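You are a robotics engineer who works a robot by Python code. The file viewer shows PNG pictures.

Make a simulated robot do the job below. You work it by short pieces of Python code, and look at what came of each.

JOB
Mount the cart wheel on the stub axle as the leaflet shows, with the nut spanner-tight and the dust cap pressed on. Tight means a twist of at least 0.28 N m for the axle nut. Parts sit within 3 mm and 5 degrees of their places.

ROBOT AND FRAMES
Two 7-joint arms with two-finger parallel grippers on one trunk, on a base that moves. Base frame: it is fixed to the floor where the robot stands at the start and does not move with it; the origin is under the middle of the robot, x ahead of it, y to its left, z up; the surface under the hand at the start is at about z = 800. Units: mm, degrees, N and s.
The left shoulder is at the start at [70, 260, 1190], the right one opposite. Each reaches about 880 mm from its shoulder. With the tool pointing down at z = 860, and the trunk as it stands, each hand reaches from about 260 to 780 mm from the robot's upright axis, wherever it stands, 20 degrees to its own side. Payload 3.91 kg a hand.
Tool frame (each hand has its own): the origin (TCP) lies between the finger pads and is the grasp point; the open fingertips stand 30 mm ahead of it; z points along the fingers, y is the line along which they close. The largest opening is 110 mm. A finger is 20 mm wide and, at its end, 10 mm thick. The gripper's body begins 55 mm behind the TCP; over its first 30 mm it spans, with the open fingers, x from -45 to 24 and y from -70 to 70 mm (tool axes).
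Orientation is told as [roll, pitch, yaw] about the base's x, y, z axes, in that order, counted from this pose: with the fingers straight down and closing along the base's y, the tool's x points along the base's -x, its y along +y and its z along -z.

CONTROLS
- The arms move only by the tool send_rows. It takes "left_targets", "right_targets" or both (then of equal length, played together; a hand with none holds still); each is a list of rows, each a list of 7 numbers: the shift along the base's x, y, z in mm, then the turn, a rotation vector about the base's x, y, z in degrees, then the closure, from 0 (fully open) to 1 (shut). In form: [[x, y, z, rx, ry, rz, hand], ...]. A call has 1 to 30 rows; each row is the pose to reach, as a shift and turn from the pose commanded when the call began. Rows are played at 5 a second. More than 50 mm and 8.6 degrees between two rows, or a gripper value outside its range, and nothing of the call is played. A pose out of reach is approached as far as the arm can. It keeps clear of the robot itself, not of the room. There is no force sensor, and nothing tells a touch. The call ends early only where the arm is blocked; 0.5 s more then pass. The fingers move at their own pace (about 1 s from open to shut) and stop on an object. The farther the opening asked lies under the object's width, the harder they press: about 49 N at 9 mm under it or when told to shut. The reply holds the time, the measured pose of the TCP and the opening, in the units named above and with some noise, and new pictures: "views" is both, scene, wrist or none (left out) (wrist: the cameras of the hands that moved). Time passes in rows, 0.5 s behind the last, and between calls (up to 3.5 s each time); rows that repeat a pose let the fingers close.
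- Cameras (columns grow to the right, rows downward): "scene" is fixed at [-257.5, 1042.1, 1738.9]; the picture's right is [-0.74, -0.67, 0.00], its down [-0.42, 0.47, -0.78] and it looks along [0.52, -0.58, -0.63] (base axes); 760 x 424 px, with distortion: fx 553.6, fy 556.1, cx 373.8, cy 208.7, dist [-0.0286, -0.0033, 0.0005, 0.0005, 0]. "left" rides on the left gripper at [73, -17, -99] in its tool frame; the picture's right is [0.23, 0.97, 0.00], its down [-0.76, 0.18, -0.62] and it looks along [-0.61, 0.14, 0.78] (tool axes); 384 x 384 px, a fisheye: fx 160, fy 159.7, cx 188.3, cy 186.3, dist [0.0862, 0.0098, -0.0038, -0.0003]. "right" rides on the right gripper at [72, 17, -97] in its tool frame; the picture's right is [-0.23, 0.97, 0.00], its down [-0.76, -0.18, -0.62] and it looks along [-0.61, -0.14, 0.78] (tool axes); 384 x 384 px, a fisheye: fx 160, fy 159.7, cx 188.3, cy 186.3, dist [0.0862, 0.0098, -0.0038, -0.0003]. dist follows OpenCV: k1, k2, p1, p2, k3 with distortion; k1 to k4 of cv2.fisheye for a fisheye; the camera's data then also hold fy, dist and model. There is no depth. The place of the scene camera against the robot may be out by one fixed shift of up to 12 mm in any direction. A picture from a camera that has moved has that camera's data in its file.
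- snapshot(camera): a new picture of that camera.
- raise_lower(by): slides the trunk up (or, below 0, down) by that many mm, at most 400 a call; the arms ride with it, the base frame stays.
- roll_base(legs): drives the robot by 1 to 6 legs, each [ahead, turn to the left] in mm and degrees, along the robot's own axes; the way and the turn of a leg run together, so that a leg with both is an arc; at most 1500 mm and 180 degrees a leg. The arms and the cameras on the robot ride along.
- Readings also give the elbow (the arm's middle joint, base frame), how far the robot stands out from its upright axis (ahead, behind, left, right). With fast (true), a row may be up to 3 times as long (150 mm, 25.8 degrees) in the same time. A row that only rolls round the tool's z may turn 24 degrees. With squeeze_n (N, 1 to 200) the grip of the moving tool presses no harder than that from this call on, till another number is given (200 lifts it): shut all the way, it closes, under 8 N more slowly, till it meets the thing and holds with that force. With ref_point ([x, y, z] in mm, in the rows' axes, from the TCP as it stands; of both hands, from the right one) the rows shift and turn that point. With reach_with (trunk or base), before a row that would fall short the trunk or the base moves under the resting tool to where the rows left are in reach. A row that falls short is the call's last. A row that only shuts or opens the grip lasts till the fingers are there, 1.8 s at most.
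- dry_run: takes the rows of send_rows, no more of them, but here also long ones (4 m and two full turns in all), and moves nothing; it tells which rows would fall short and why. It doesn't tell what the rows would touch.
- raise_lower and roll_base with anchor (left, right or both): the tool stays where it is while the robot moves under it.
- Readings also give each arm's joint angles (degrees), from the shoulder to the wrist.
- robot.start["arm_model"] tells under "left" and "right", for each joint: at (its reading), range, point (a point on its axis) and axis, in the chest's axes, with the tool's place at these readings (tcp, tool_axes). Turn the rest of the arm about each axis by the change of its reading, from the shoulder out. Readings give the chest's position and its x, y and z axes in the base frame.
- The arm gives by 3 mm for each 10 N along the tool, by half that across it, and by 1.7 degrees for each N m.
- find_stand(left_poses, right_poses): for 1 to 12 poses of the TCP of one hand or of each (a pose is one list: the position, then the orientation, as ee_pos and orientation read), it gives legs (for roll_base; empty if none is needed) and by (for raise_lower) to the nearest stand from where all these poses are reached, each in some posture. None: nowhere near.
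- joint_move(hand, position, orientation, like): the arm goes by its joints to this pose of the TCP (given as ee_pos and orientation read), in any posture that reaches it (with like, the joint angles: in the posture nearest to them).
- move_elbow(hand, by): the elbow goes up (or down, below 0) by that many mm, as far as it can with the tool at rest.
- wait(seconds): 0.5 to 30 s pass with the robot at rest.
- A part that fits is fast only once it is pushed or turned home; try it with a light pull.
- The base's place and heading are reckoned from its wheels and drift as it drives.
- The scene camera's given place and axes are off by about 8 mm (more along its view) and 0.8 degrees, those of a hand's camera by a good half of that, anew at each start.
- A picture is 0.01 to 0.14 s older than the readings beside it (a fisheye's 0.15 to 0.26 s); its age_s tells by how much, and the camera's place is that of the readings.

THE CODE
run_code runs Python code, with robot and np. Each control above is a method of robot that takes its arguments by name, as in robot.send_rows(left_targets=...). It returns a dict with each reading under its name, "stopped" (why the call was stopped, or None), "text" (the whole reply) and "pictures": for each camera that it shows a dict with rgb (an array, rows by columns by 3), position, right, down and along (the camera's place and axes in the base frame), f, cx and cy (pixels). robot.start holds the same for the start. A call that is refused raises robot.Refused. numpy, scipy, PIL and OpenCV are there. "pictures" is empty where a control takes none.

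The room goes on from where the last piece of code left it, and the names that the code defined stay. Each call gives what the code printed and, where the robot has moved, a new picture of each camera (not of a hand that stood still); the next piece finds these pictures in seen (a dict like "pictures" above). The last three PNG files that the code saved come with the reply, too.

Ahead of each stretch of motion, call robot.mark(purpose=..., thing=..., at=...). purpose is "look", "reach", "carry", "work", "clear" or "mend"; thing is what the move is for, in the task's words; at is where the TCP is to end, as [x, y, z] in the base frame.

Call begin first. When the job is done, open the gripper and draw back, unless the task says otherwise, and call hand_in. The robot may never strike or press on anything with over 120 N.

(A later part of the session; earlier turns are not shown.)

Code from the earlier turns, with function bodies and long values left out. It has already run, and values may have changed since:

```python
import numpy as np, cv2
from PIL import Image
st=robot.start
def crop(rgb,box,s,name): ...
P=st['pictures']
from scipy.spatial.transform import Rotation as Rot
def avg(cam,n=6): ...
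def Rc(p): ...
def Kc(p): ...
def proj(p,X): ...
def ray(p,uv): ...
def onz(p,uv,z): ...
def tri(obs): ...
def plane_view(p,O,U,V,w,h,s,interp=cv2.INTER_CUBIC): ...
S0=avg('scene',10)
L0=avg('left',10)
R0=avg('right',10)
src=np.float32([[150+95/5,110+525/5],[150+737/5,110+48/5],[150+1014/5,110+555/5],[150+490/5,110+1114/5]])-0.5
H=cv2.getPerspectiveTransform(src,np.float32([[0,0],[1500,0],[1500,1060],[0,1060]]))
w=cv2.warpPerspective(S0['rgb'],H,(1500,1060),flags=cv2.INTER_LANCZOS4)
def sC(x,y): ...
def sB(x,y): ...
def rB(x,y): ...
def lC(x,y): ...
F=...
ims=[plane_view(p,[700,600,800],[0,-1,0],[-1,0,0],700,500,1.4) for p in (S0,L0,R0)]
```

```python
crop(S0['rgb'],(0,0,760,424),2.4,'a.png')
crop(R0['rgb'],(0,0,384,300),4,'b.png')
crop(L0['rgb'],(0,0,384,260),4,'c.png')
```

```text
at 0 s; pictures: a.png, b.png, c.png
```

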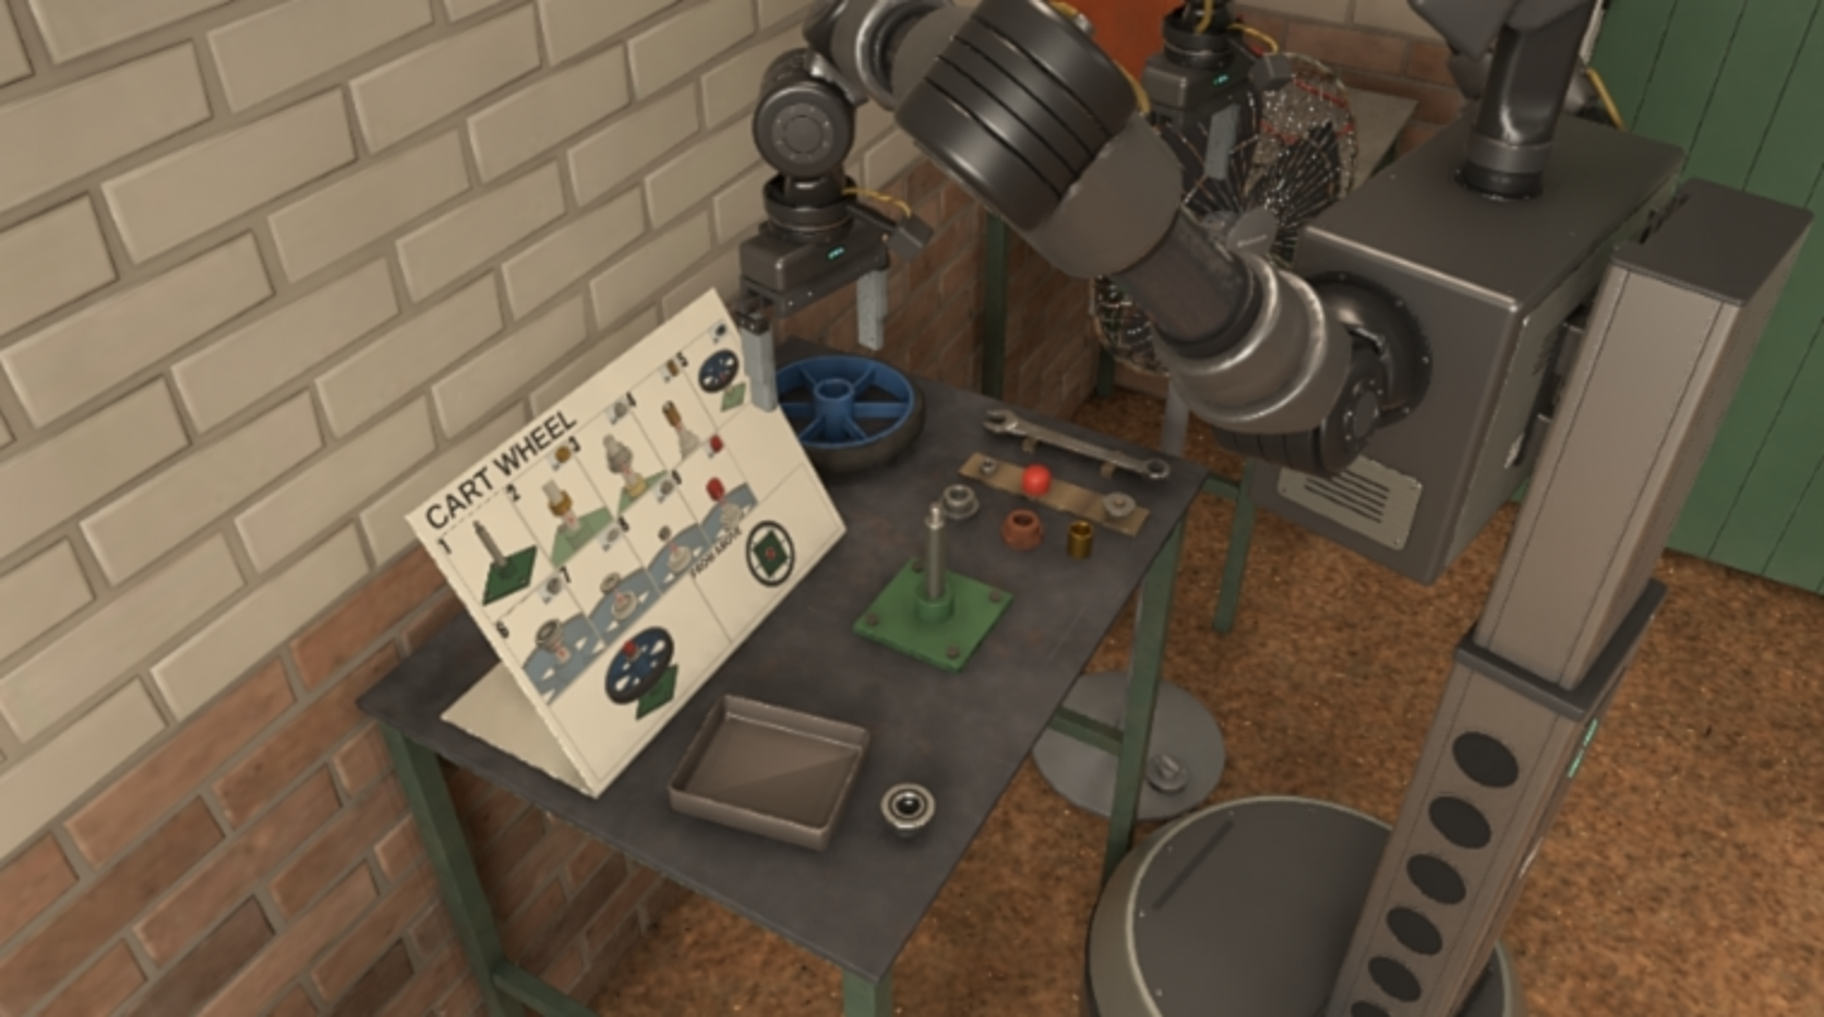

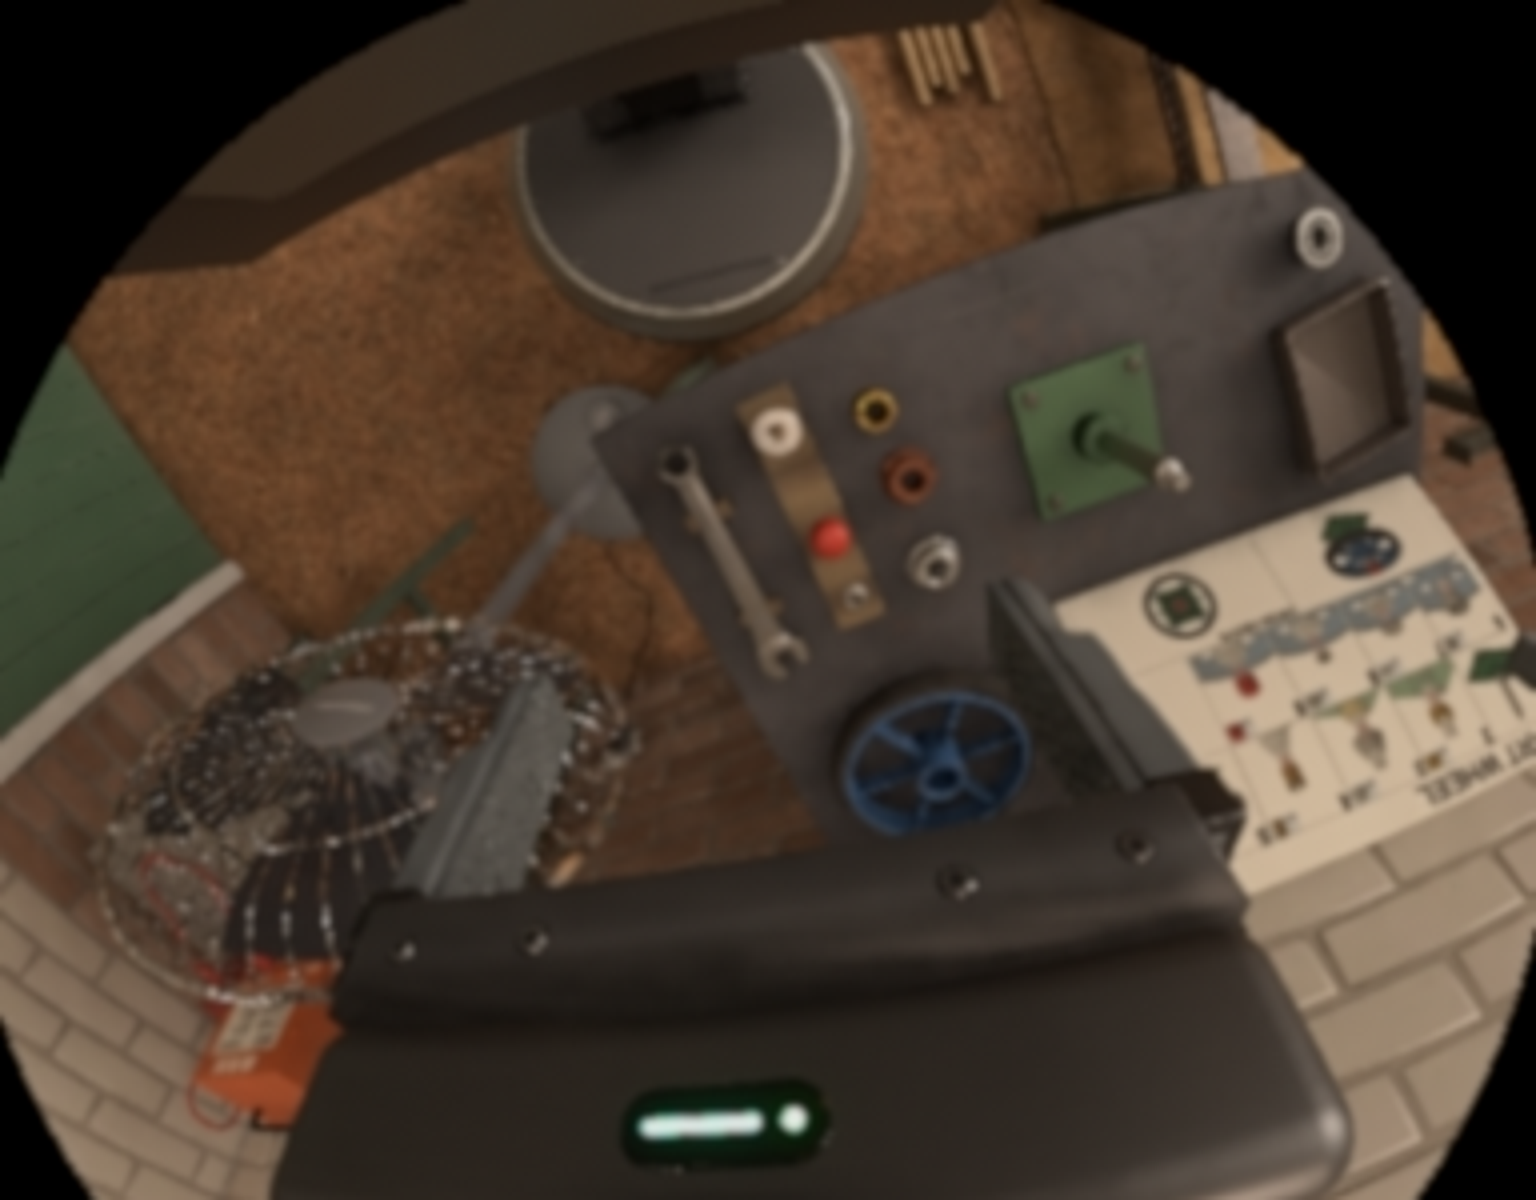

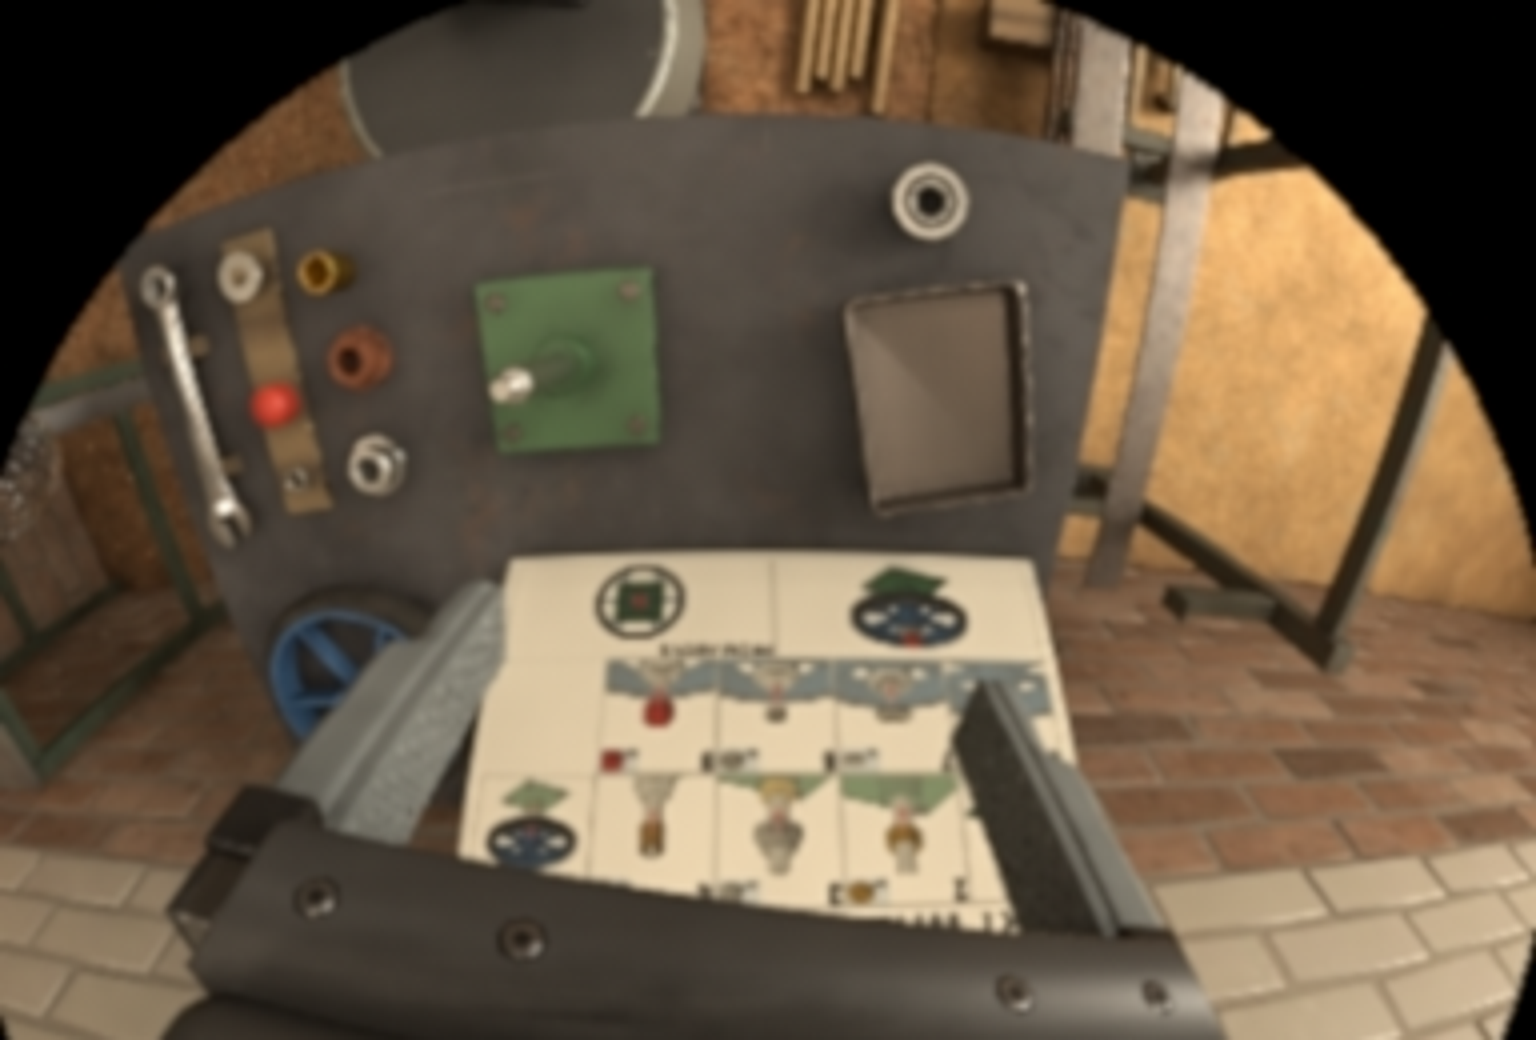

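```python
pos={'left':np.array(st['left_ee_pos']),'right':np.array(st['right_ee_pos'])}
def dry(hand,pts):
    rows=[list(np.array(p[:3])-pos[hand])+[0,0,p[3],0.5] for p in pts]
    r=robot.dry_run(**{hand+'_targets':rows}); return r
r=dry('left',[(395,145,980,0),(395,145,840,0)]); print(r)
for h in ('left','right'):
    for nm,p in dict(cone=(395,145,835),axle=(383,300,860),wheel=(656,137,880),washer=(338,51,850),spanner=(440,-5,850),brgB=(231,507,835)).items():
        print(h,nm,dry(h,[(p[0],p[1],1000,0),p+(0,)])['text'])
```

```text
{'stopped': None, 'text': 'left hand would fall short: row 1, 2 (row 1: joint 2, 7 at its end (1 is at the shoulder); short by 190.0 mm and 0.0 degrees; another posture of the arm reaches the last pose; with reach_with the robot looks for a place from which the rows are in reach)', 'left hand would fall short': 'row 1, 2 (row 1: joint 2, 7 at its end (1 is at the shoulder); short by 190.0 mm and 0.0 degrees; another posture of the arm reaches the last pose; with reach_with the robot looks for a place from which the rows are in reach)', 'pictures': {}}
left cone left hand would fall short: row 1, 2 (row 1: joint 7 at its end (1 is at the shoulder); short by 184.0 mm and 0.0 degrees; another posture of the arm reaches the last pose; with reach_with the robot looks for a place from which the rows are in reach)
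left axle left hand would fall short: row 1, 2 (row 1: joint 2, 7 at its end (1 is at the shoulder); short by 24.0 mm and 0.0 degrees; another posture of the arm reaches the last pose; with reach_with the robot looks for a place from which the rows are in reach)
left wheel left hand would fall short: row 1, 2 (row 1: joint 2, 5 at its end (1 is at the shoulder); short by 200.0 mm and 0.0 degrees; another posture of the arm reaches the last pose; with reach_with the robot looks for a place from which the rows are in reach)
left washer left hand would fall short: row 1, 2 (row 1: joint 2, 7 at its end (1 is at the shoulder); short by 285.0 mm and 0.0 degrees; another posture of the arm reaches the last pose; with reach_with the robot looks for a place from which the rows are in reach)
left spanner left hand would fall short: row 1, 2 (row 1: joint 5, 7 at its end (1 is at the shoulder); short by 308.0 mm and 0.0 degrees; another posture of the arm reaches the last pose; with reach_with the robot looks for a place from which the rows are in reach)
left brgB every row is in reach
right cone every row is in reach
right axle right hand would fall short: row 1, 2 (row 1: the arm would meet the robot's body; short by 222.0 mm and 0.0 degrees; no clear posture reaches the last pose from here; with reach_with the robot looks for a place from which the rows are in reach)
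right wheel right hand would fall short: row 1, 2 (row 1: the arm would meet the robot's body; short by 187.0 mm and 0.0 degrees; no clear posture reaches the last pose from here; it does with the base 200.0 mm ahead and 0.0 to the left; it does with the tool turned by [21.0, -21.0, 0.0] degrees about the base axes; with reach_with the robot looks for a place from which the rows are in reach)
right washer every row is in reach
right spanner every row is in reach
right brgB right hand would fall short: row 1, 2 (row 1: the arm would meet the robot's body; short by 427.0 mm and 0.0 degrees; no clear posture reaches the last pose from here; with reach_with the robot looks for a place from which the rows are in reach)
at 0 s; pictures: scene
```

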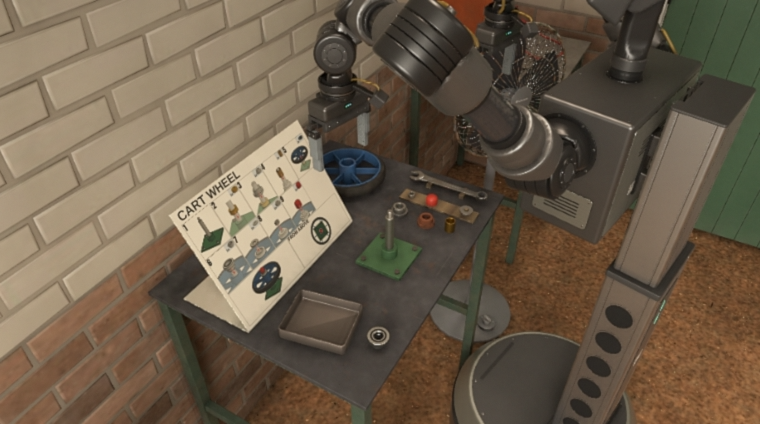

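```python
from scipy.optimize import least_squares
AM=st['arm_model']; chest=np.array(st['chest position'])
def fk(h,q,ch=None,full=False):
    m=AM[h]; R=np.eye(3); t=np.zeros(3); pts=[]
    for i in range(7):
        a=np.array(m['axis'][i]);a=a/np.linalg.norm(a);p=np.array(m['point'][i])
        pts.append(R@p+t)
        Ri=Rot.from_rotvec(a*np.radians(q[i]-m['at'][i])).as_matrix()
        t=t+R@(p-Ri@p); R=R@Ri
    c=chest if ch is None else ch
    P=R@np.array(m['tcp'])+t+c; T=R@np.array(m['tool_axes']).T
    return (P,T,np.array(pts)+c) if full else (P,T)
T0=np.diag([-1.,1,-1])
def Tof(o): return Rot.from_euler('xyz',o,degrees=True).as_matrix()@T0
def ik(h,P,o,q0,ch=None,w=0.02):
    rg=np.array(AM[h]['range']);T=Tof(o);q0=np.clip(q0,rg[:,0]+1e-3,rg[:,1]-1e-3)
    def f(q):
        p,t=fk(h,q,ch); return np.r_[p-P,np.degrees(Rot.from_matrix(t@T.T).as_rotvec())*5,w*(q-q0)]
    s=least_squares(f,q0,bounds=(rg[:,0],rg[:,1])); return s.x,np.linalg.norm(s.fun[:6])
rng=np.random.default_rng(0)
rg=np.array(AM['left']['range'])
for P in [(383,300,950),(395,145,835)]:
    print(P); out=[]
    for i in range(50):
        q,e=ik('left',np.array(P),[0,0,0],rng.uniform(rg[:,0],rg[:,1]),w=0.002)
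        if e<1: out.append(np.r_[q,fk('left',q,full=True)[2][3]])
    out=np.array(out); print(out[np.argsort(out[:,1]+1000*(out[:,5]>0))].round(0))
```

```text
(383, 300, 950)
[[ 126.  -23.  139.  137.   45.    2.  170.  372.  132. 1381.]
 [ 126.  -23.  139.  137.   45.    2.  170.  372.  132. 1381.]
 [ 126.  -23.  139.  137.   45.    2.  170.  372.  132. 1381.]
 [ 126.  -23.  139.  137.   45.    2.  170.  372.  132. 1381.]
 [ 126.  -23.  139.  137.   45.    2.  170.  372.  132. 1381.]
 [ 126.  -23.  139.  137.   45.    2.  170.  372.  132. 1381.]
 [ 126.  -23.  139.  137.   45.    2.  170.  372.  132. 1381.]
 [ 130.  -18.  147.  137.   36.    2.  171.  366.  160. 1405.]
 [ 130.  -18.  147.  137.   36.    2.  171.  366.  160. 1405.]]
(395, 145, 835)
[[ 111.    3. -147.  124.  -32.   -8. -165.  433.  262. 1301.]
 [ 110.    4. -146.  124.  -34.   -8. -165.  434.  268. 1297.]
 [ 109.    6. -143.  123.  -37.   -8. -165.  436.  280. 1289.]
 [ 101.   14. -128.  123.  -54.   -9. -167.  440.  327. 1241.]]
at 0 s; pictures: none, as the robot has not moved
```

```python
q0L=np.array(st['left_joint angles']); q0R=np.array(st['right_joint angles'])
def sols(h,P,o,ch=None,n=40):
    rg=np.array(AM[h]['range']);out=[]
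    for i in range(n):
        q,e=ik(h,np.array(P,float),o,rng.uniform(rg[:,0]*.8,rg[:,1]*.8),ch,w=0.002)
        if e<1: out.append(np.r_[q,fk(h,q,ch,full=True)[2][3]])
    out=np.array(out)
    if len(out)==0: return out
    out=out[np.argsort(out[:,8])]; keep=[out[0]]
    for r in out[1:]:
        if min(np.abs(r[:7]-k[:7]).max() for k in keep)>15: keep.append(r)
    return np.array(keep).round(0)
for P in [(383,300,980),(395,145,835),(656,137,880),(440,-5,850)]:
    print(P); print(sols('left',P,[0,0,180]))
for yaw in (30,60,90): print(yaw,ik('left',pos['left'],[0,0,yaw],q0L)[0])
```

```text
(383, 300, 980)
[[ 132.  -23.  139.  137.   44.    7.  -10.  351.  132. 1410.]
 [ -43.  147.   29.  137.  -43.    7.   -4.  311.  454. 1411.]
 [ 124.   45. -126.  138.  -66.    8.   -3.  318.  509. 1336.]
 [ -57.  135.   55.  138.  -67.    8.   -3.  318.  510. 1334.]
 [ 107.   50. -100.  138.  -84.   10.   -2.  328.  529. 1265.]]
(395, 145, 835)
[[ 111.    3. -147.  124.  -32.   -8.   15.  433.  261. 1301.]
 [  98.   16. -124.  123.  -59.  -10.   12.  440.  339. 1224.]
 [  84.   21. -102.  122.  -81.  -13.   10.  430.  371. 1145.]]
(656, 137, 880)
[[ 104.   -2. -147.   61.  -41.   37.  -17.  443.  231. 1254.]
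 [  87.    2.  -96.   38.  -84.    3.  -54.  448.  244. 1170.]
 [  95.    2. -121.   50.  -68.   23.  -39.  449.  247. 1207.]]
(440, -5, 850)
[[ 115.  -19. -145.  102.  -25.   12.   26.  400.  122. 1315.]
 [ 100.   -6. -121.   99.  -57.    5.   14.  440.  196. 1240.]
 [  86.   -1. -100.   96.  -80.   -5.    7.  446.  224. 1159.]]
30 [-11.3 136.1  23.8 115.9 -72.3  42.6 167.6]
60 [-16.9 138.2  23.3  99.8 -84.   49.6 172. ]
90 [-22.3 147.    5.6  81.9 -84.   66.2 172. ]
at 0 s; pictures: none, as the robot has not moved
```

```python
def best(h,P,o,q0,ch):
    rg=np.array(AM[h]['range']);T=Tof(o);mid=rg.mean(1);hw=(rg[:,1]-rg[:,0])/2
    def f(q):
        p,t=fk(h,q,ch); return np.r_[p-P,np.degrees(Rot.from_matrix(t@T.T).as_rotvec())*5,0.5*((q-mid)/hw)**5]
    s=least_squares(f,q0,bounds=(rg[:,0],rg[:,1])); return s.x.round(0),round(np.linalg.norm(s.fun[:6]),1)
qB=np.array([98,16,-124,123,-59,-10,12.])
for dz in (0,60,120):
    print('dz',dz)
    for P in [(383,300,1050),(383,300,860),(338,51,850),(656,137,880),(656,137,1050),(440,-5,850),(231,507,835),(231,507,1000),(400,250,1130)]:
        print(P,*best('left',np.array(P,float),[0,0,180],qB,chest+[0,0,dz]))
def sA(x,y): return (x/2.4-.5,y/2.4-.5)
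def rF(x,y): return (x/4-.5,y/4-.5)
print('fan hub',tri([(S0,sA(1250,232)),(R0,rF(345,712))]))
print('fan foot knob',tri([(S0,sA(1168,770)),(R0,rF(600,415))]))
print('table corner',tri([(S0,sA(1208,472)),(R0,rF(593,437)),(L0,rF(120,268))]))
print('leaf row1 corner 5', tri([(S0,sA(718,372)),(L0,rF(531,843))]))
print('leaf step2', tri([(S0,sA(557,501)),(L0,rF(903,835)),(R0,rF(1440,712))]))
```

```text
dz 0
(383, 300, 1050) [ 135.   45. -123.  137.  -69.   21.   -3.] 0.0
(383, 300, 860) [  99.   45. -121.  131.  -67.  -11.   -8.] 0.0
(338, 51, 850) [  97.   -1. -117.  125.  -63.   -9.   32.] 0.0
(656, 137, 880) [  95.    2. -123.   51.  -67.   24.  -38.] 0.0
(656, 137, 1050) [ 115.   -0. -132.   55.  -69.   44.  -36.] 0.0
(440, -5, 850) [  96.   -4. -115.   99.  -64.    3.   12.] 0.0
(231, 507, 835) [-12. 104. -32. 133. -46. -16. -56.] 0.0
(231, 507, 1000) [ 149.   74. -147.  144.  -84.   12.  -28.] 82.1
(400, 250, 1130) [ 143.   36. -119.  129.  -68.   35.   -1.] 0.0
dz 60
(383, 300, 1050) [ 124.   45. -123.  138.  -68.   10.   -2.] 0.0
(383, 300, 860) [  87.   45. -118.  125.  -66.  -18.  -14.] 0.0
(338, 51, 850) [  87.   -0. -120.  119.  -65.  -16.   26.] 0.0
(656, 137, 880) [  87.   -0. -120.   42.  -67.   20.  -43.] 0.0
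(656, 137, 1050) [ 109.    2. -128.   56.  -68.   36.  -34.] 0.0
(440, -5, 850) [  87.   -4. -116.   92.  -65.   -4.    6.] 0.0
(231, 507, 835) [ -3.  91. -40. 126. -52. -22. -62.] 0.0
(231, 507, 1000) [ 138.   83. -147.  143.  -84.   -3.  -33.] 60.5
(400, 250, 1130) [ 134.   37. -119.  133.  -66.   25.    2.] 0.0
dz 120
(383, 300, 1050) [ 113.   45. -123.  136.  -68.   -0.   -4.] 0.0
(383, 300, 860) [  76.   45. -113.  116.  -64.  -23.  -22.] 0.0
(338, 51, 850) [  77.    1. -120.  110.  -65.  -22.   18.] 0.0
(656, 137, 880) [  79.   -5. -124.   27.  -63.   23.  -49.] 0.0
(656, 137, 1050) [ 102.    2. -125.   55.  -68.   29.  -35.] 0.0
(440, -5, 850) [  78.   -4. -115.   84.  -65.  -10.   -1.] 0.0
(231, 507, 835) [ 18.  85. -67. 117. -46. -25. -69.] 0.0
(231, 507, 1000) [-10. 114. -34. 137. -42. -11. -54.] 0.0
(400, 250, 1130) [ 125.   37. -120.  135.  -66.   14.    4.] 0.0
fan hub (array([ 364.9, -228.1, 1037.7]), [array([-5. , -0.7]), array([-4.5, -3.6])])
fan foot knob (array([ 357.5, -273.3,   76. ]), [array([-3.1, -0.6]), array([-1.1, -1.1])])
table corner (array([ 311.7, -102.6,  795.5]), [array([-7.7, -0.7]), array([-3.4,  1.5]), array([ 0.3, -6.1])])
leaf row1 corner 5 (array([ 601.3,  352.2, 1034.3]), [array([-1.6, -2.7]), array([ 0.5, -3.1])])
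leaf step2 (array([ 578.4,  566.5, 1005.5]), [array([-1.7,  0.5]), array([-2.7, -1.7]), array([1.7, 0.3])])
at 0 s; pictures: none, as the robot has not moved
```

```python
ch=chest+[0,0,100]
for P,yaw in [((430,190,1120),40),((430,190,1120),90),((450,230,1150),40)]:
    qe,e=best('left',np.array(P,float),[0,0,yaw],np.array([120,20,-120,130,-66,14,-100.]),ch); print(P,yaw,qe,e)
    for s in np.linspace(0,1,9):
        p,t,pts=fk('left',q0L+(qe-q0L)*s,ch,True); print('  ',p,t[:,2].round(1),pts[3])
crop(S0['rgb'],(350,225,430,285),14,'a.png')
crop(S0['rgb'],(440,10,600,180),7,'b.png')
```

```text
(430, 190, 1120) 40 [ 124.   27. -117.  126.  -64.   18. -134.] 0.0
   [ 391.6  435.9 1283.9] [ 0.  0. -1.] [ 149.1  510.5 1565.5]
   [ 355.4  495.2 1250.4] [ 0.1 -0.2 -1. ] [  76.8  576.  1502.4]
   [ 344.8  497.8 1189.5] [ 0.2 -0.4 -0.9] [  50.   619.9 1412.8]
   [ 363.3  448.4 1134.2] [ 0.2 -0.6 -0.8] [  75.6  639.  1325.1]
   [ 392.7  365.4 1105. ] [ 0.1 -0.7 -0.7] [ 144.   632.5 1267. ]
   [ 411.7  275.2 1100.4] [-0.1 -0.7 -0.7] [ 232.8  602.  1256.4]
   [ 415.1  204.9 1104.8] [-0.2 -0.6 -0.8] [ 314.2  551.2 1296.6]
   [ 416.1  174.5 1109.3] [-0.1 -0.3 -0.9] [ 364.   484.8 1376.5]
   [ 431.9  190.9 1124.7] [ 0. -0. -1.] [ 367.3  408.1 1474.6]
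(430, 190, 1120) 90 [ 123.   27. -117.  126.  -64.   18.  -84.] 0.0
   [ 391.6  435.9 1283.9] [ 0.  0. -1.] [ 149.1  510.5 1565.5]
   [ 355.3  495.2 1249.8] [ 0.1 -0.2 -1. ] [  77.3  576.  1502.4]
   [ 344.3  497.8 1188.3] [ 0.2 -0.4 -0.9] [  50.6  619.9 1412.9]
   [ 362.3  448.4 1132.3] [ 0.2 -0.6 -0.8] [  75.8  639.  1325.1]
   [ 391.   365.4 1102.2] [ 0.1 -0.7 -0.7] [ 143.8  632.5 1266.4]
   [ 409.6  275.2 1096.6] [-0.1 -0.7 -0.7] [ 232.4  602.  1254.6]
   [ 412.6  204.9 1100.3] [-0.2 -0.6 -0.8] [ 314.3  551.2 1293.4]
   [ 413.4  174.5 1104. ] [-0.2 -0.3 -0.9] [ 365.2  484.8 1372. ]
   [ 429.   190.9 1118.4] [-0. -0. -1.] [ 370.5  408.1 1469.4]
(450, 230, 1150) 40 [ 129.   31. -121.  122.  -65.   23. -143.] 0.0
   [ 391.6  435.9 1283.9] [ 0.  0. -1.] [ 149.1  510.5 1565.5]
   [ 354.3  497.4 1254.9] [ 0.1 -0.2 -1. ] [  74.2  574.3 1505. ]
   [ 342.4  503.9 1196.9] [ 0.2 -0.4 -0.9] [  44.9  617.9 1417.5]
   [ 360.8  459.8 1142.7] [ 0.2 -0.6 -0.8] [  68.   638.4 1331.9]
   [ 392.2  382.6 1113.5] [ 0.1 -0.7 -0.7] [ 133.9  634.8 1275.9]
   [ 415.7  298.3 1108.9] [-0.  -0.7 -0.7] [ 220.   608.7 1267.5]
   [ 425.5  233.6 1115.4] [-0.1 -0.6 -0.8] [ 298.1  563.5 1309.9]
   [ 432.9  207.9 1125.6] [-0.1 -0.3 -0.9] [ 343.8  503.4 1391.6]
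   [ 451.   228.5 1151.5] [ 0.  0. -1.] [ 342.3  433.  1491.1]
at 0 s; pictures: a.png, b.png
```

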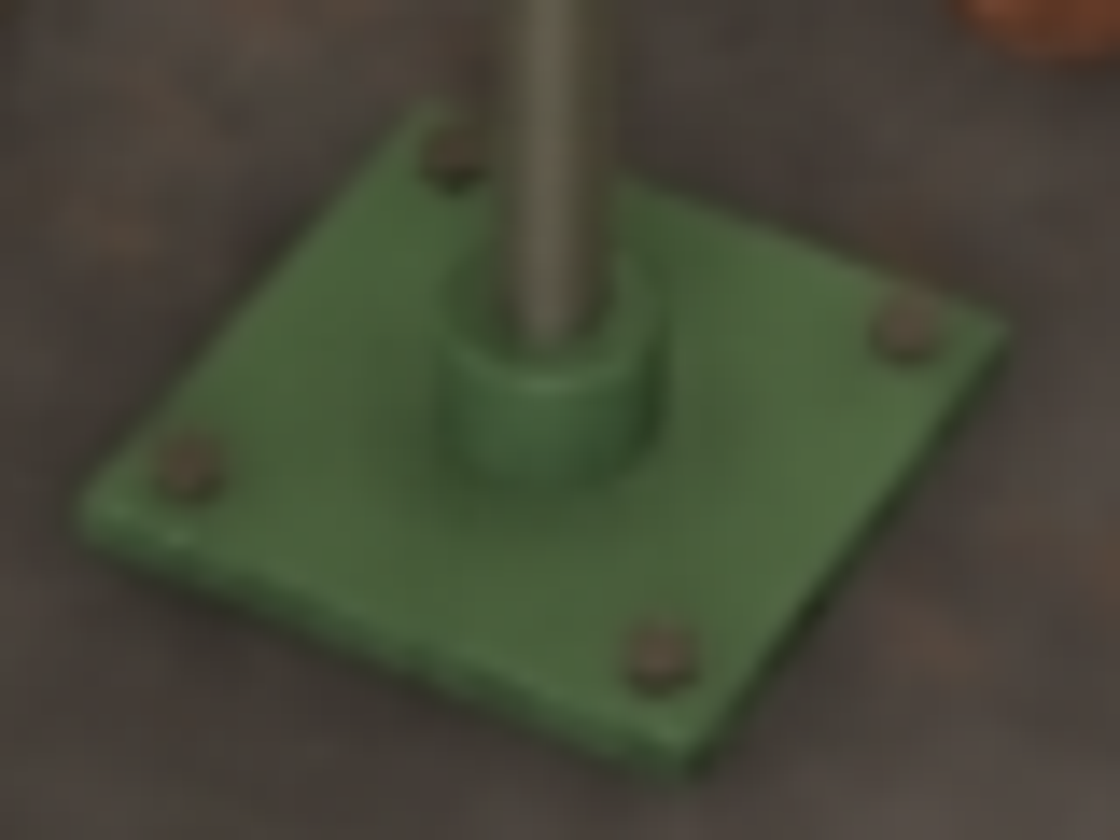

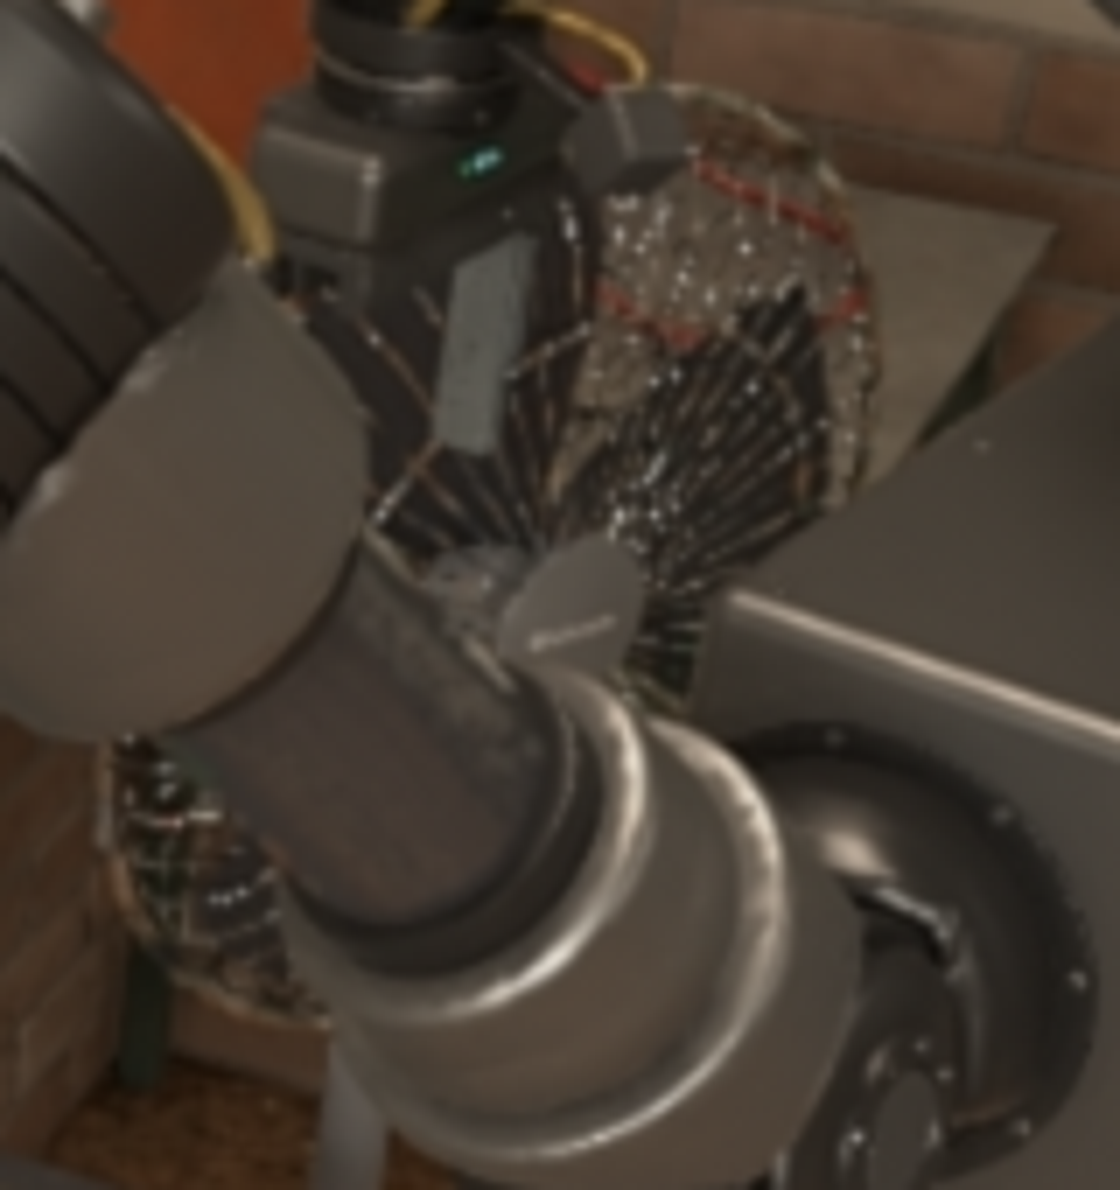

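```python
def rd(r):
    print({k:r[k] for k in ('stopped','time_s','left_ee_pos','left_orientation','left_width','left_joint angles','chest position') if k in r})
robot.mark(purpose='reach',thing='the spacer ring of step 2',at=[430,190,1120])
r=robot.raise_lower(by=100); rd(r)
r=robot.joint_move(hand='left',position=[430,190,1120],orientation=[0,0,40],like=[124,27,-117,126,-64,18,-134]); rd(r); print(r['text'])
def shot(n=5,cam='left'):
    rs=[robot.snapshot(camera=cam) for i in range(n)]
    ps=[x['pictures'][cam] for x in rs]
    p=dict(ps[-1]); p['rgb']=np.clip(np.mean([q['rgb'].astype(float) for q in ps],0)+.5,0,255).astype(np.uint8)
    for k in ('position','right','down','along'): p[k]=np.mean([q[k] for q in ps],0)
    p['rs']=[{k:v for k,v in x.items() if k!='pictures'} for x in rs]
    return p
L1=shot(8); print(L1['rs'][0]); R1=shot(5,'right'); S1=shot(5,'scene')
crop(L1['rgb'],(0,0,384,260),4,'a.png')
```

```text
{'stopped': None, 'time_s': 1.8, 'left_ee_pos': [393.5, 435.6, 1281.6], 'left_orientation': [0.0, 0.1, 0.0], 'left_width': 109.9, 'left_joint angles': [-10.2, 137.2, 21.7, 115.7, -70.8, 43.3, 137.2], 'chest position': [1.5, -0.2, 1287.9]}
Traceback (most recent call last):
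  File "code10", line 6, in <module>
    r=robot.joint_move(hand='left',position=[430,190,1120],orientation=[0,0,40],like=[124,27,-117,126,-64,18,-134]); rd(r); print(r['text'])
Refused: it found no way there; nothing moved
at 2 s; pictures: scene, right, left
```

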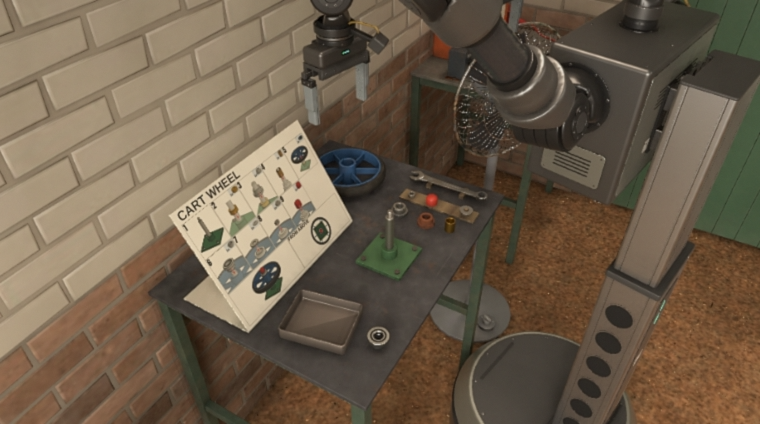

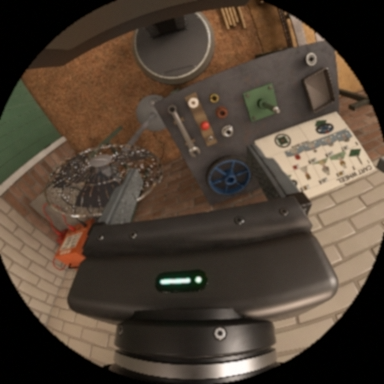

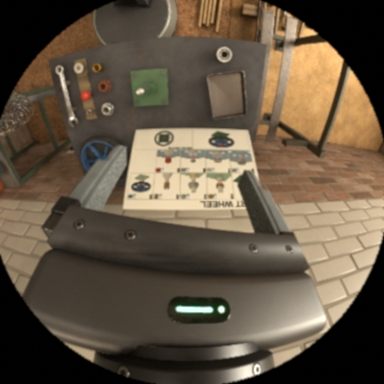

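```python
def shot(n=5,cam='left'):
    rs=[robot.snapshot(camera=cam) for i in range(n)]
    ps=[x['pictures'][cam] for x in rs]
    p=dict(ps[-1]); p['rgb']=np.clip(np.mean([q['rgb'].astype(float) for q in ps],0)+.5,0,255).astype(np.uint8)
    for k in ('position','right','down','along'): p[k]=np.mean([q[k] for q in ps],0)
    p['rs']=[{k:v for k,v in x.items() if k!='pictures'} for x in rs]
    return p
L1=shot(8); print(L1['rs'][0]); R1=shot(8,'right'); S1=shot(8,'scene')
crop(L1['rgb'],(40,40,280,230),6,'a.png')
crop(R1['rgb'],(30,70,330,240),5,'b.png')
crop(S1['rgb'],(270,10,600,220),5,'c.png')
```

```text
{'stopped': None, 'text': 'taken', 'taken': ''}
at 2 s; pictures: a.png, b.png, c.png
```

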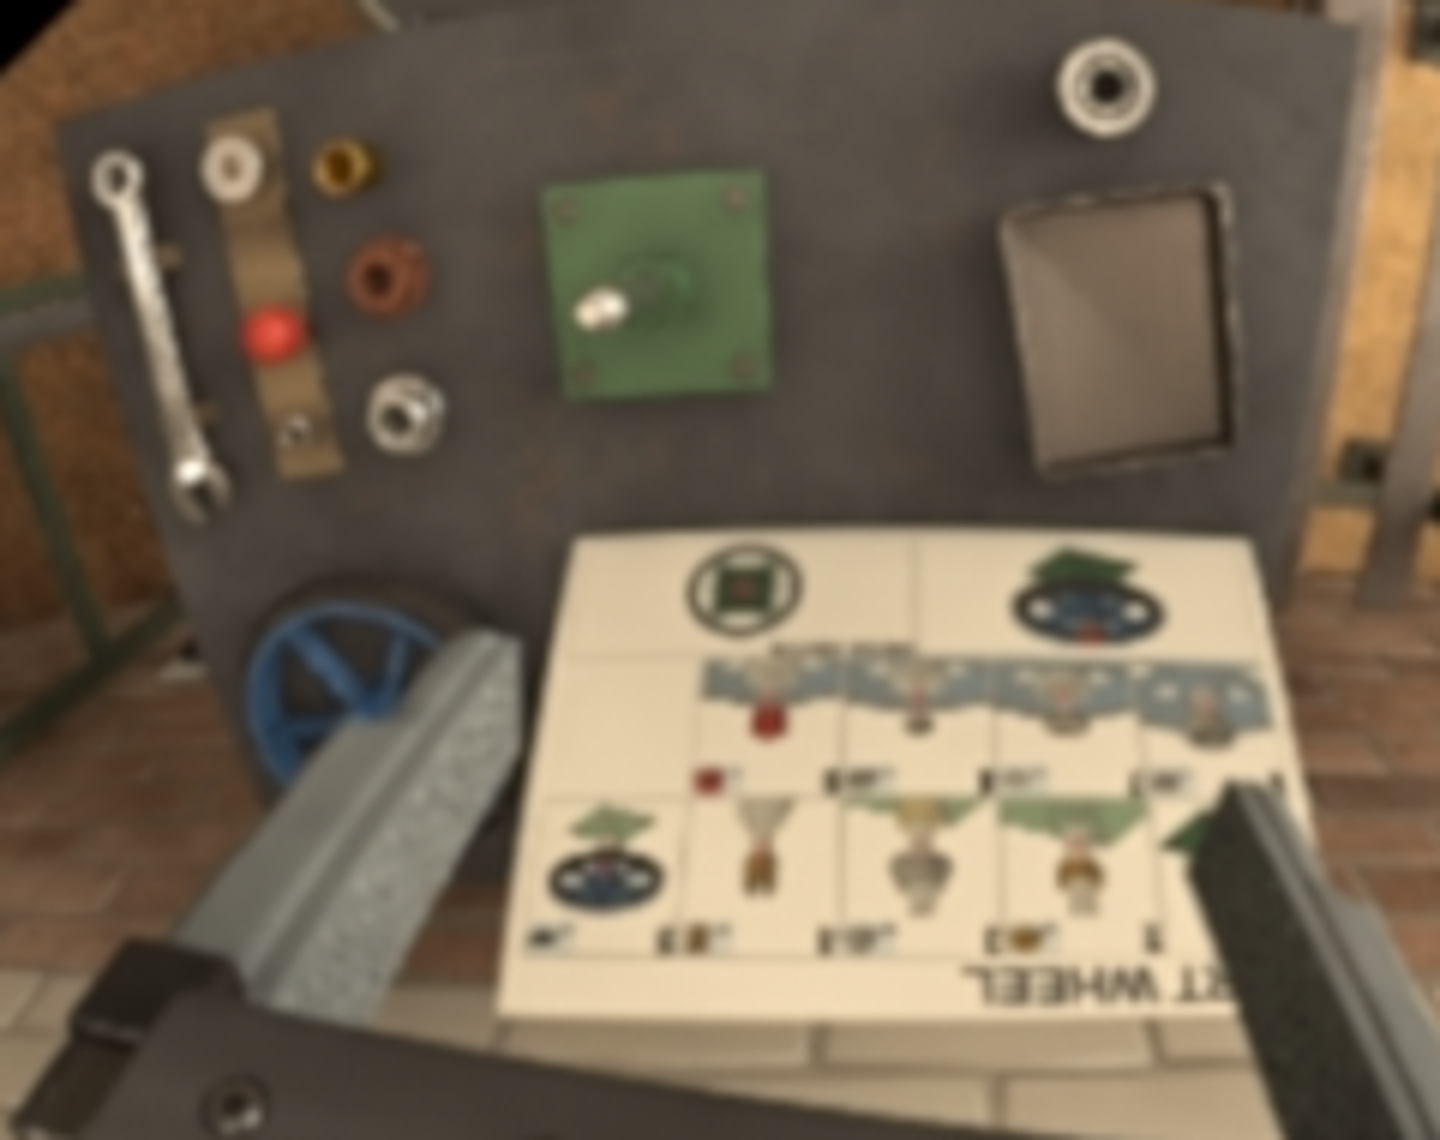

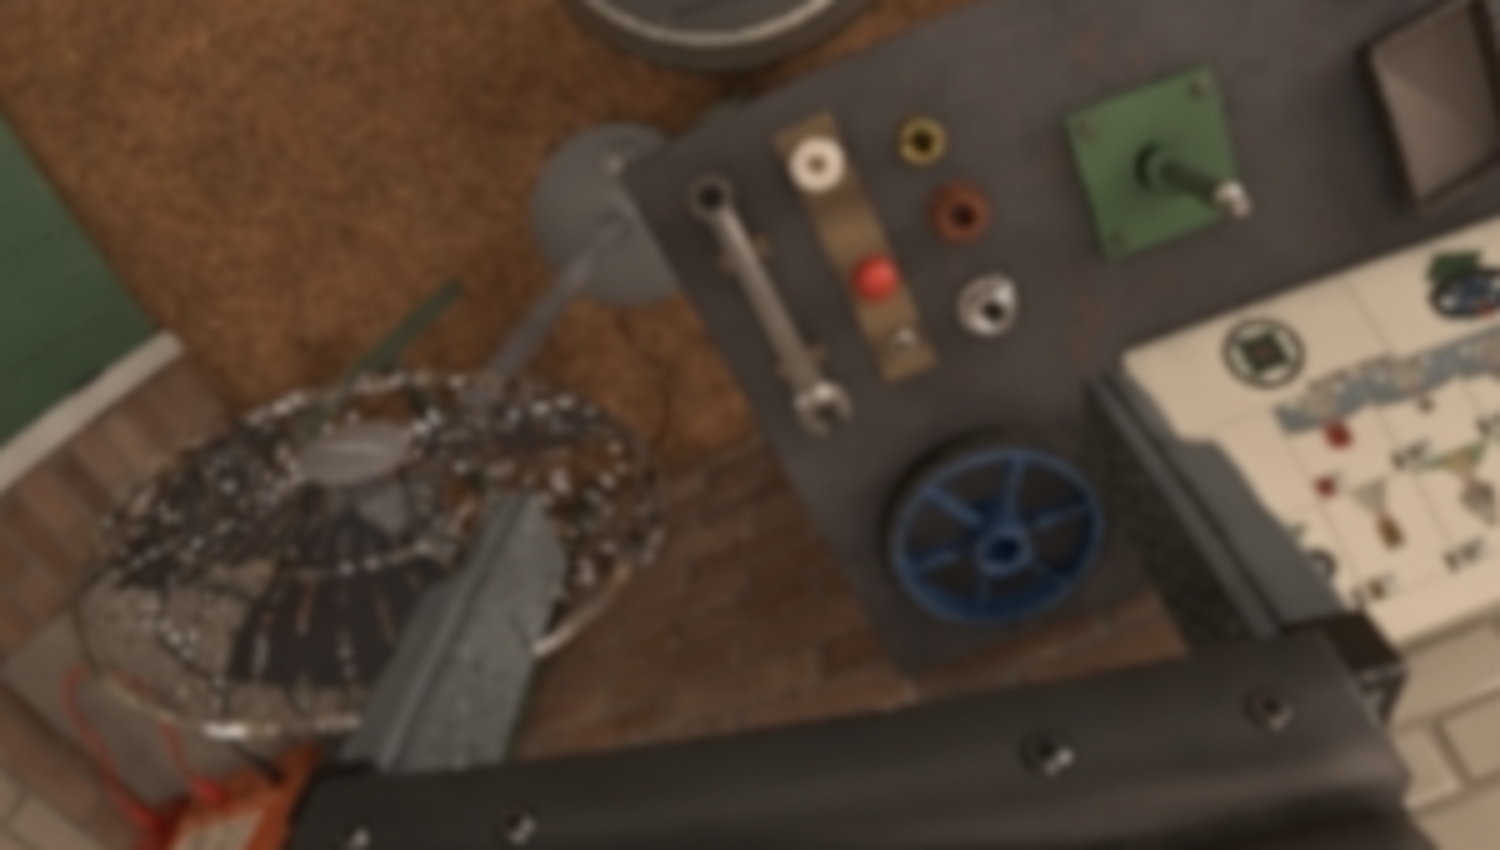

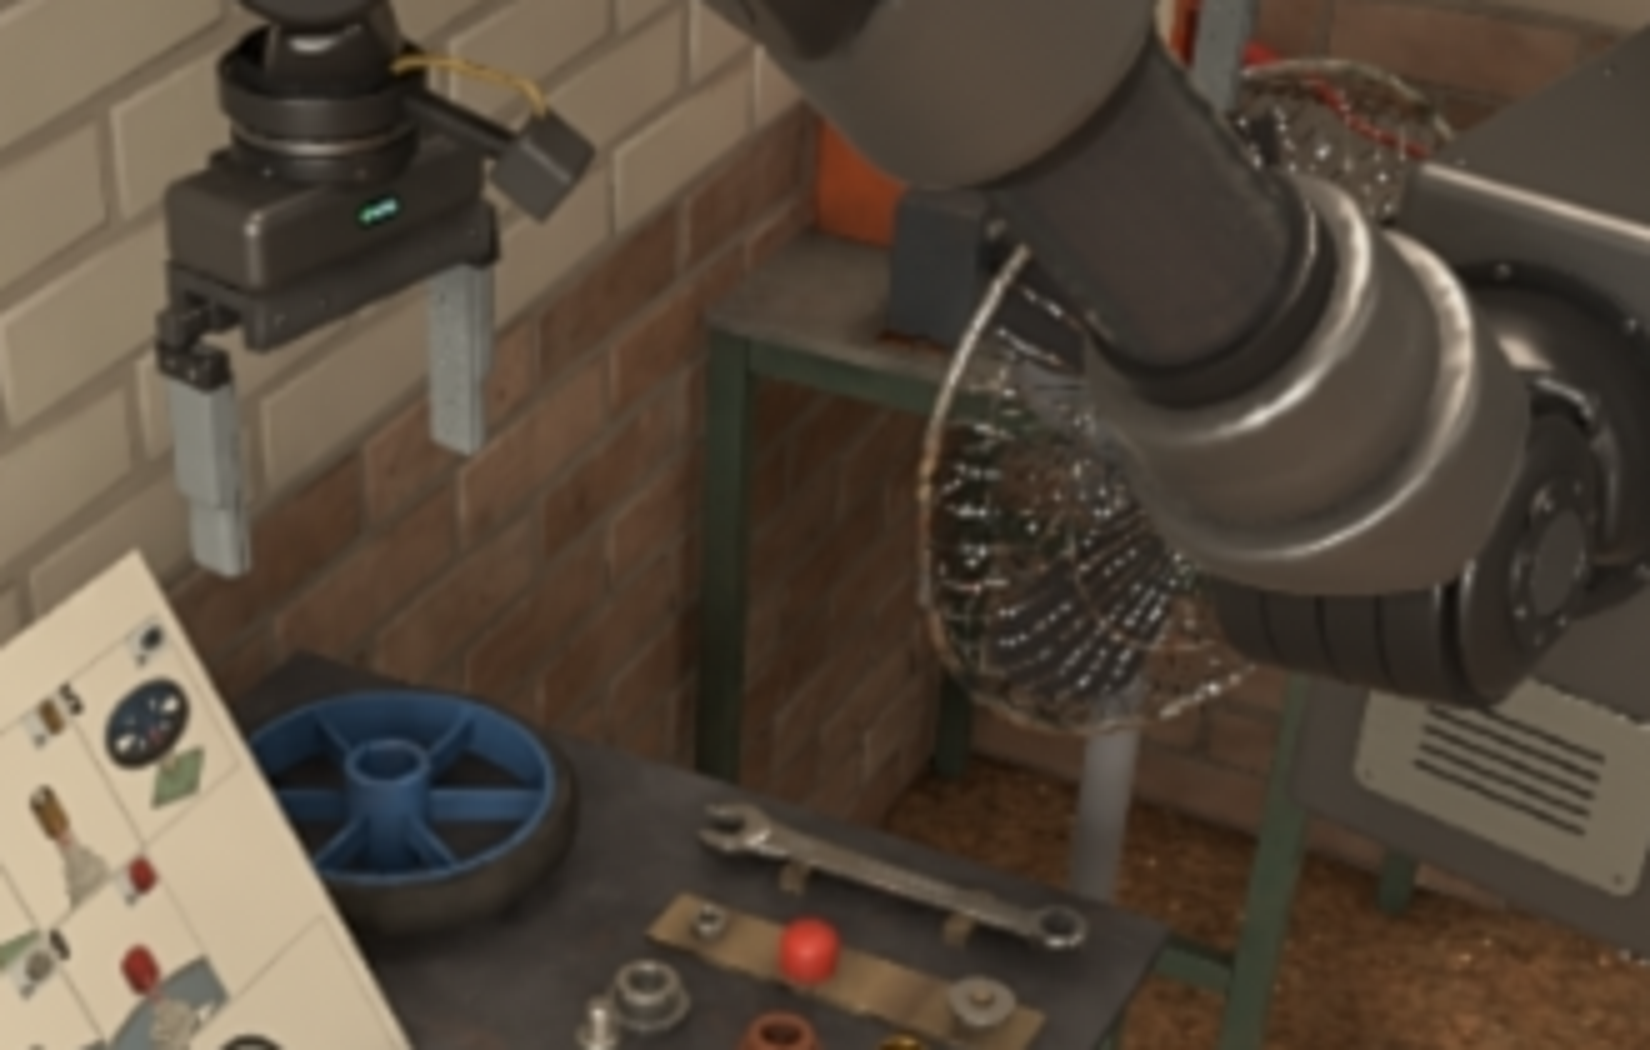

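```python
chest=np.array([1.5,-0.2,1287.9])
done=False
for P,yaw in [((440,250,1100),40),((430,290,1100),40),((440,250,1100),90),((430,300,1100),90),((430,300,1100),-170)]:
    qe,e=best('left',np.array(P,float),[0,0,yaw],np.array([120,20,-120,130,-66,14,(yaw%360)-180.]),chest)
    robot.mark(purpose='reach',thing='the spacer ring of step 2',at=list(P))
    try:
        r=robot.joint_move(hand='left',position=list(P),orientation=[0,0,yaw],like=[float(v) for v in qe]); print(P,yaw,qe); rd(r); print(r['text']); done=True; break
    except robot.Refused as ex: print(P,yaw,qe,ex)
if done:
    L2=shot(8); crop(L2['rgb'],(0,0,384,260),4,'a.png')
```

```text
(440, 250, 1100) 40 [ 122.   35. -121.  126.  -66.   15. -143.] it found no way there; nothing moved
(430, 290, 1100) 40 [ 124.   42. -123.  128.  -68.   14. -148.]
{'stopped': None, 'time_s': 9.5, 'left_ee_pos': [430.4, 290.0, 1100.7], 'left_orientation': [-0.2, -0.1, 40.1], 'left_width': 109.9, 'left_joint angles': [121.6, 42.8, -119.2, 127.7, -70.7, 13.7, -148.6], 'chest position': [0.3, 0.6, 1289.9]}
time_s: 9.5
left_ee_pos: [430.4, 290.0, 1100.7]
left_orientation: [-0.2, -0.1, 40.1]
left_width: 109.9
left_joint angles: [121.6, 42.8, -119.2, 127.7, -70.7, 13.7, -148.6]
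left_elbow: [332.2, 498.4, 1427.3]
right_ee_pos: [314.8, 40.0, 1320.1]
right_orientation: [-0.1, 0.1, -0.2]
right_width: 109.9
right_joint angles: [137.1, -2.6, -80.3, 105.9, -79.8, 46.5, -152.8]
right_elbow: [323.3, -209.6, 1570.0]
trunk travel left (down, up): [-800.0, 140.0]
robot x, y, heading: [0.1, 4.0, 0.3]
stands out: [484.0, 284.0, 575.0, 323.0]
chest position: [0.3, 0.6, 1289.9]
chest axes: [[1.0, 0.0, -0.0001], [0.0, 1.0, 0.0], [0.0001, 0.0, 1.0]]
at 9 s; pictures: scene, left, a.png
```

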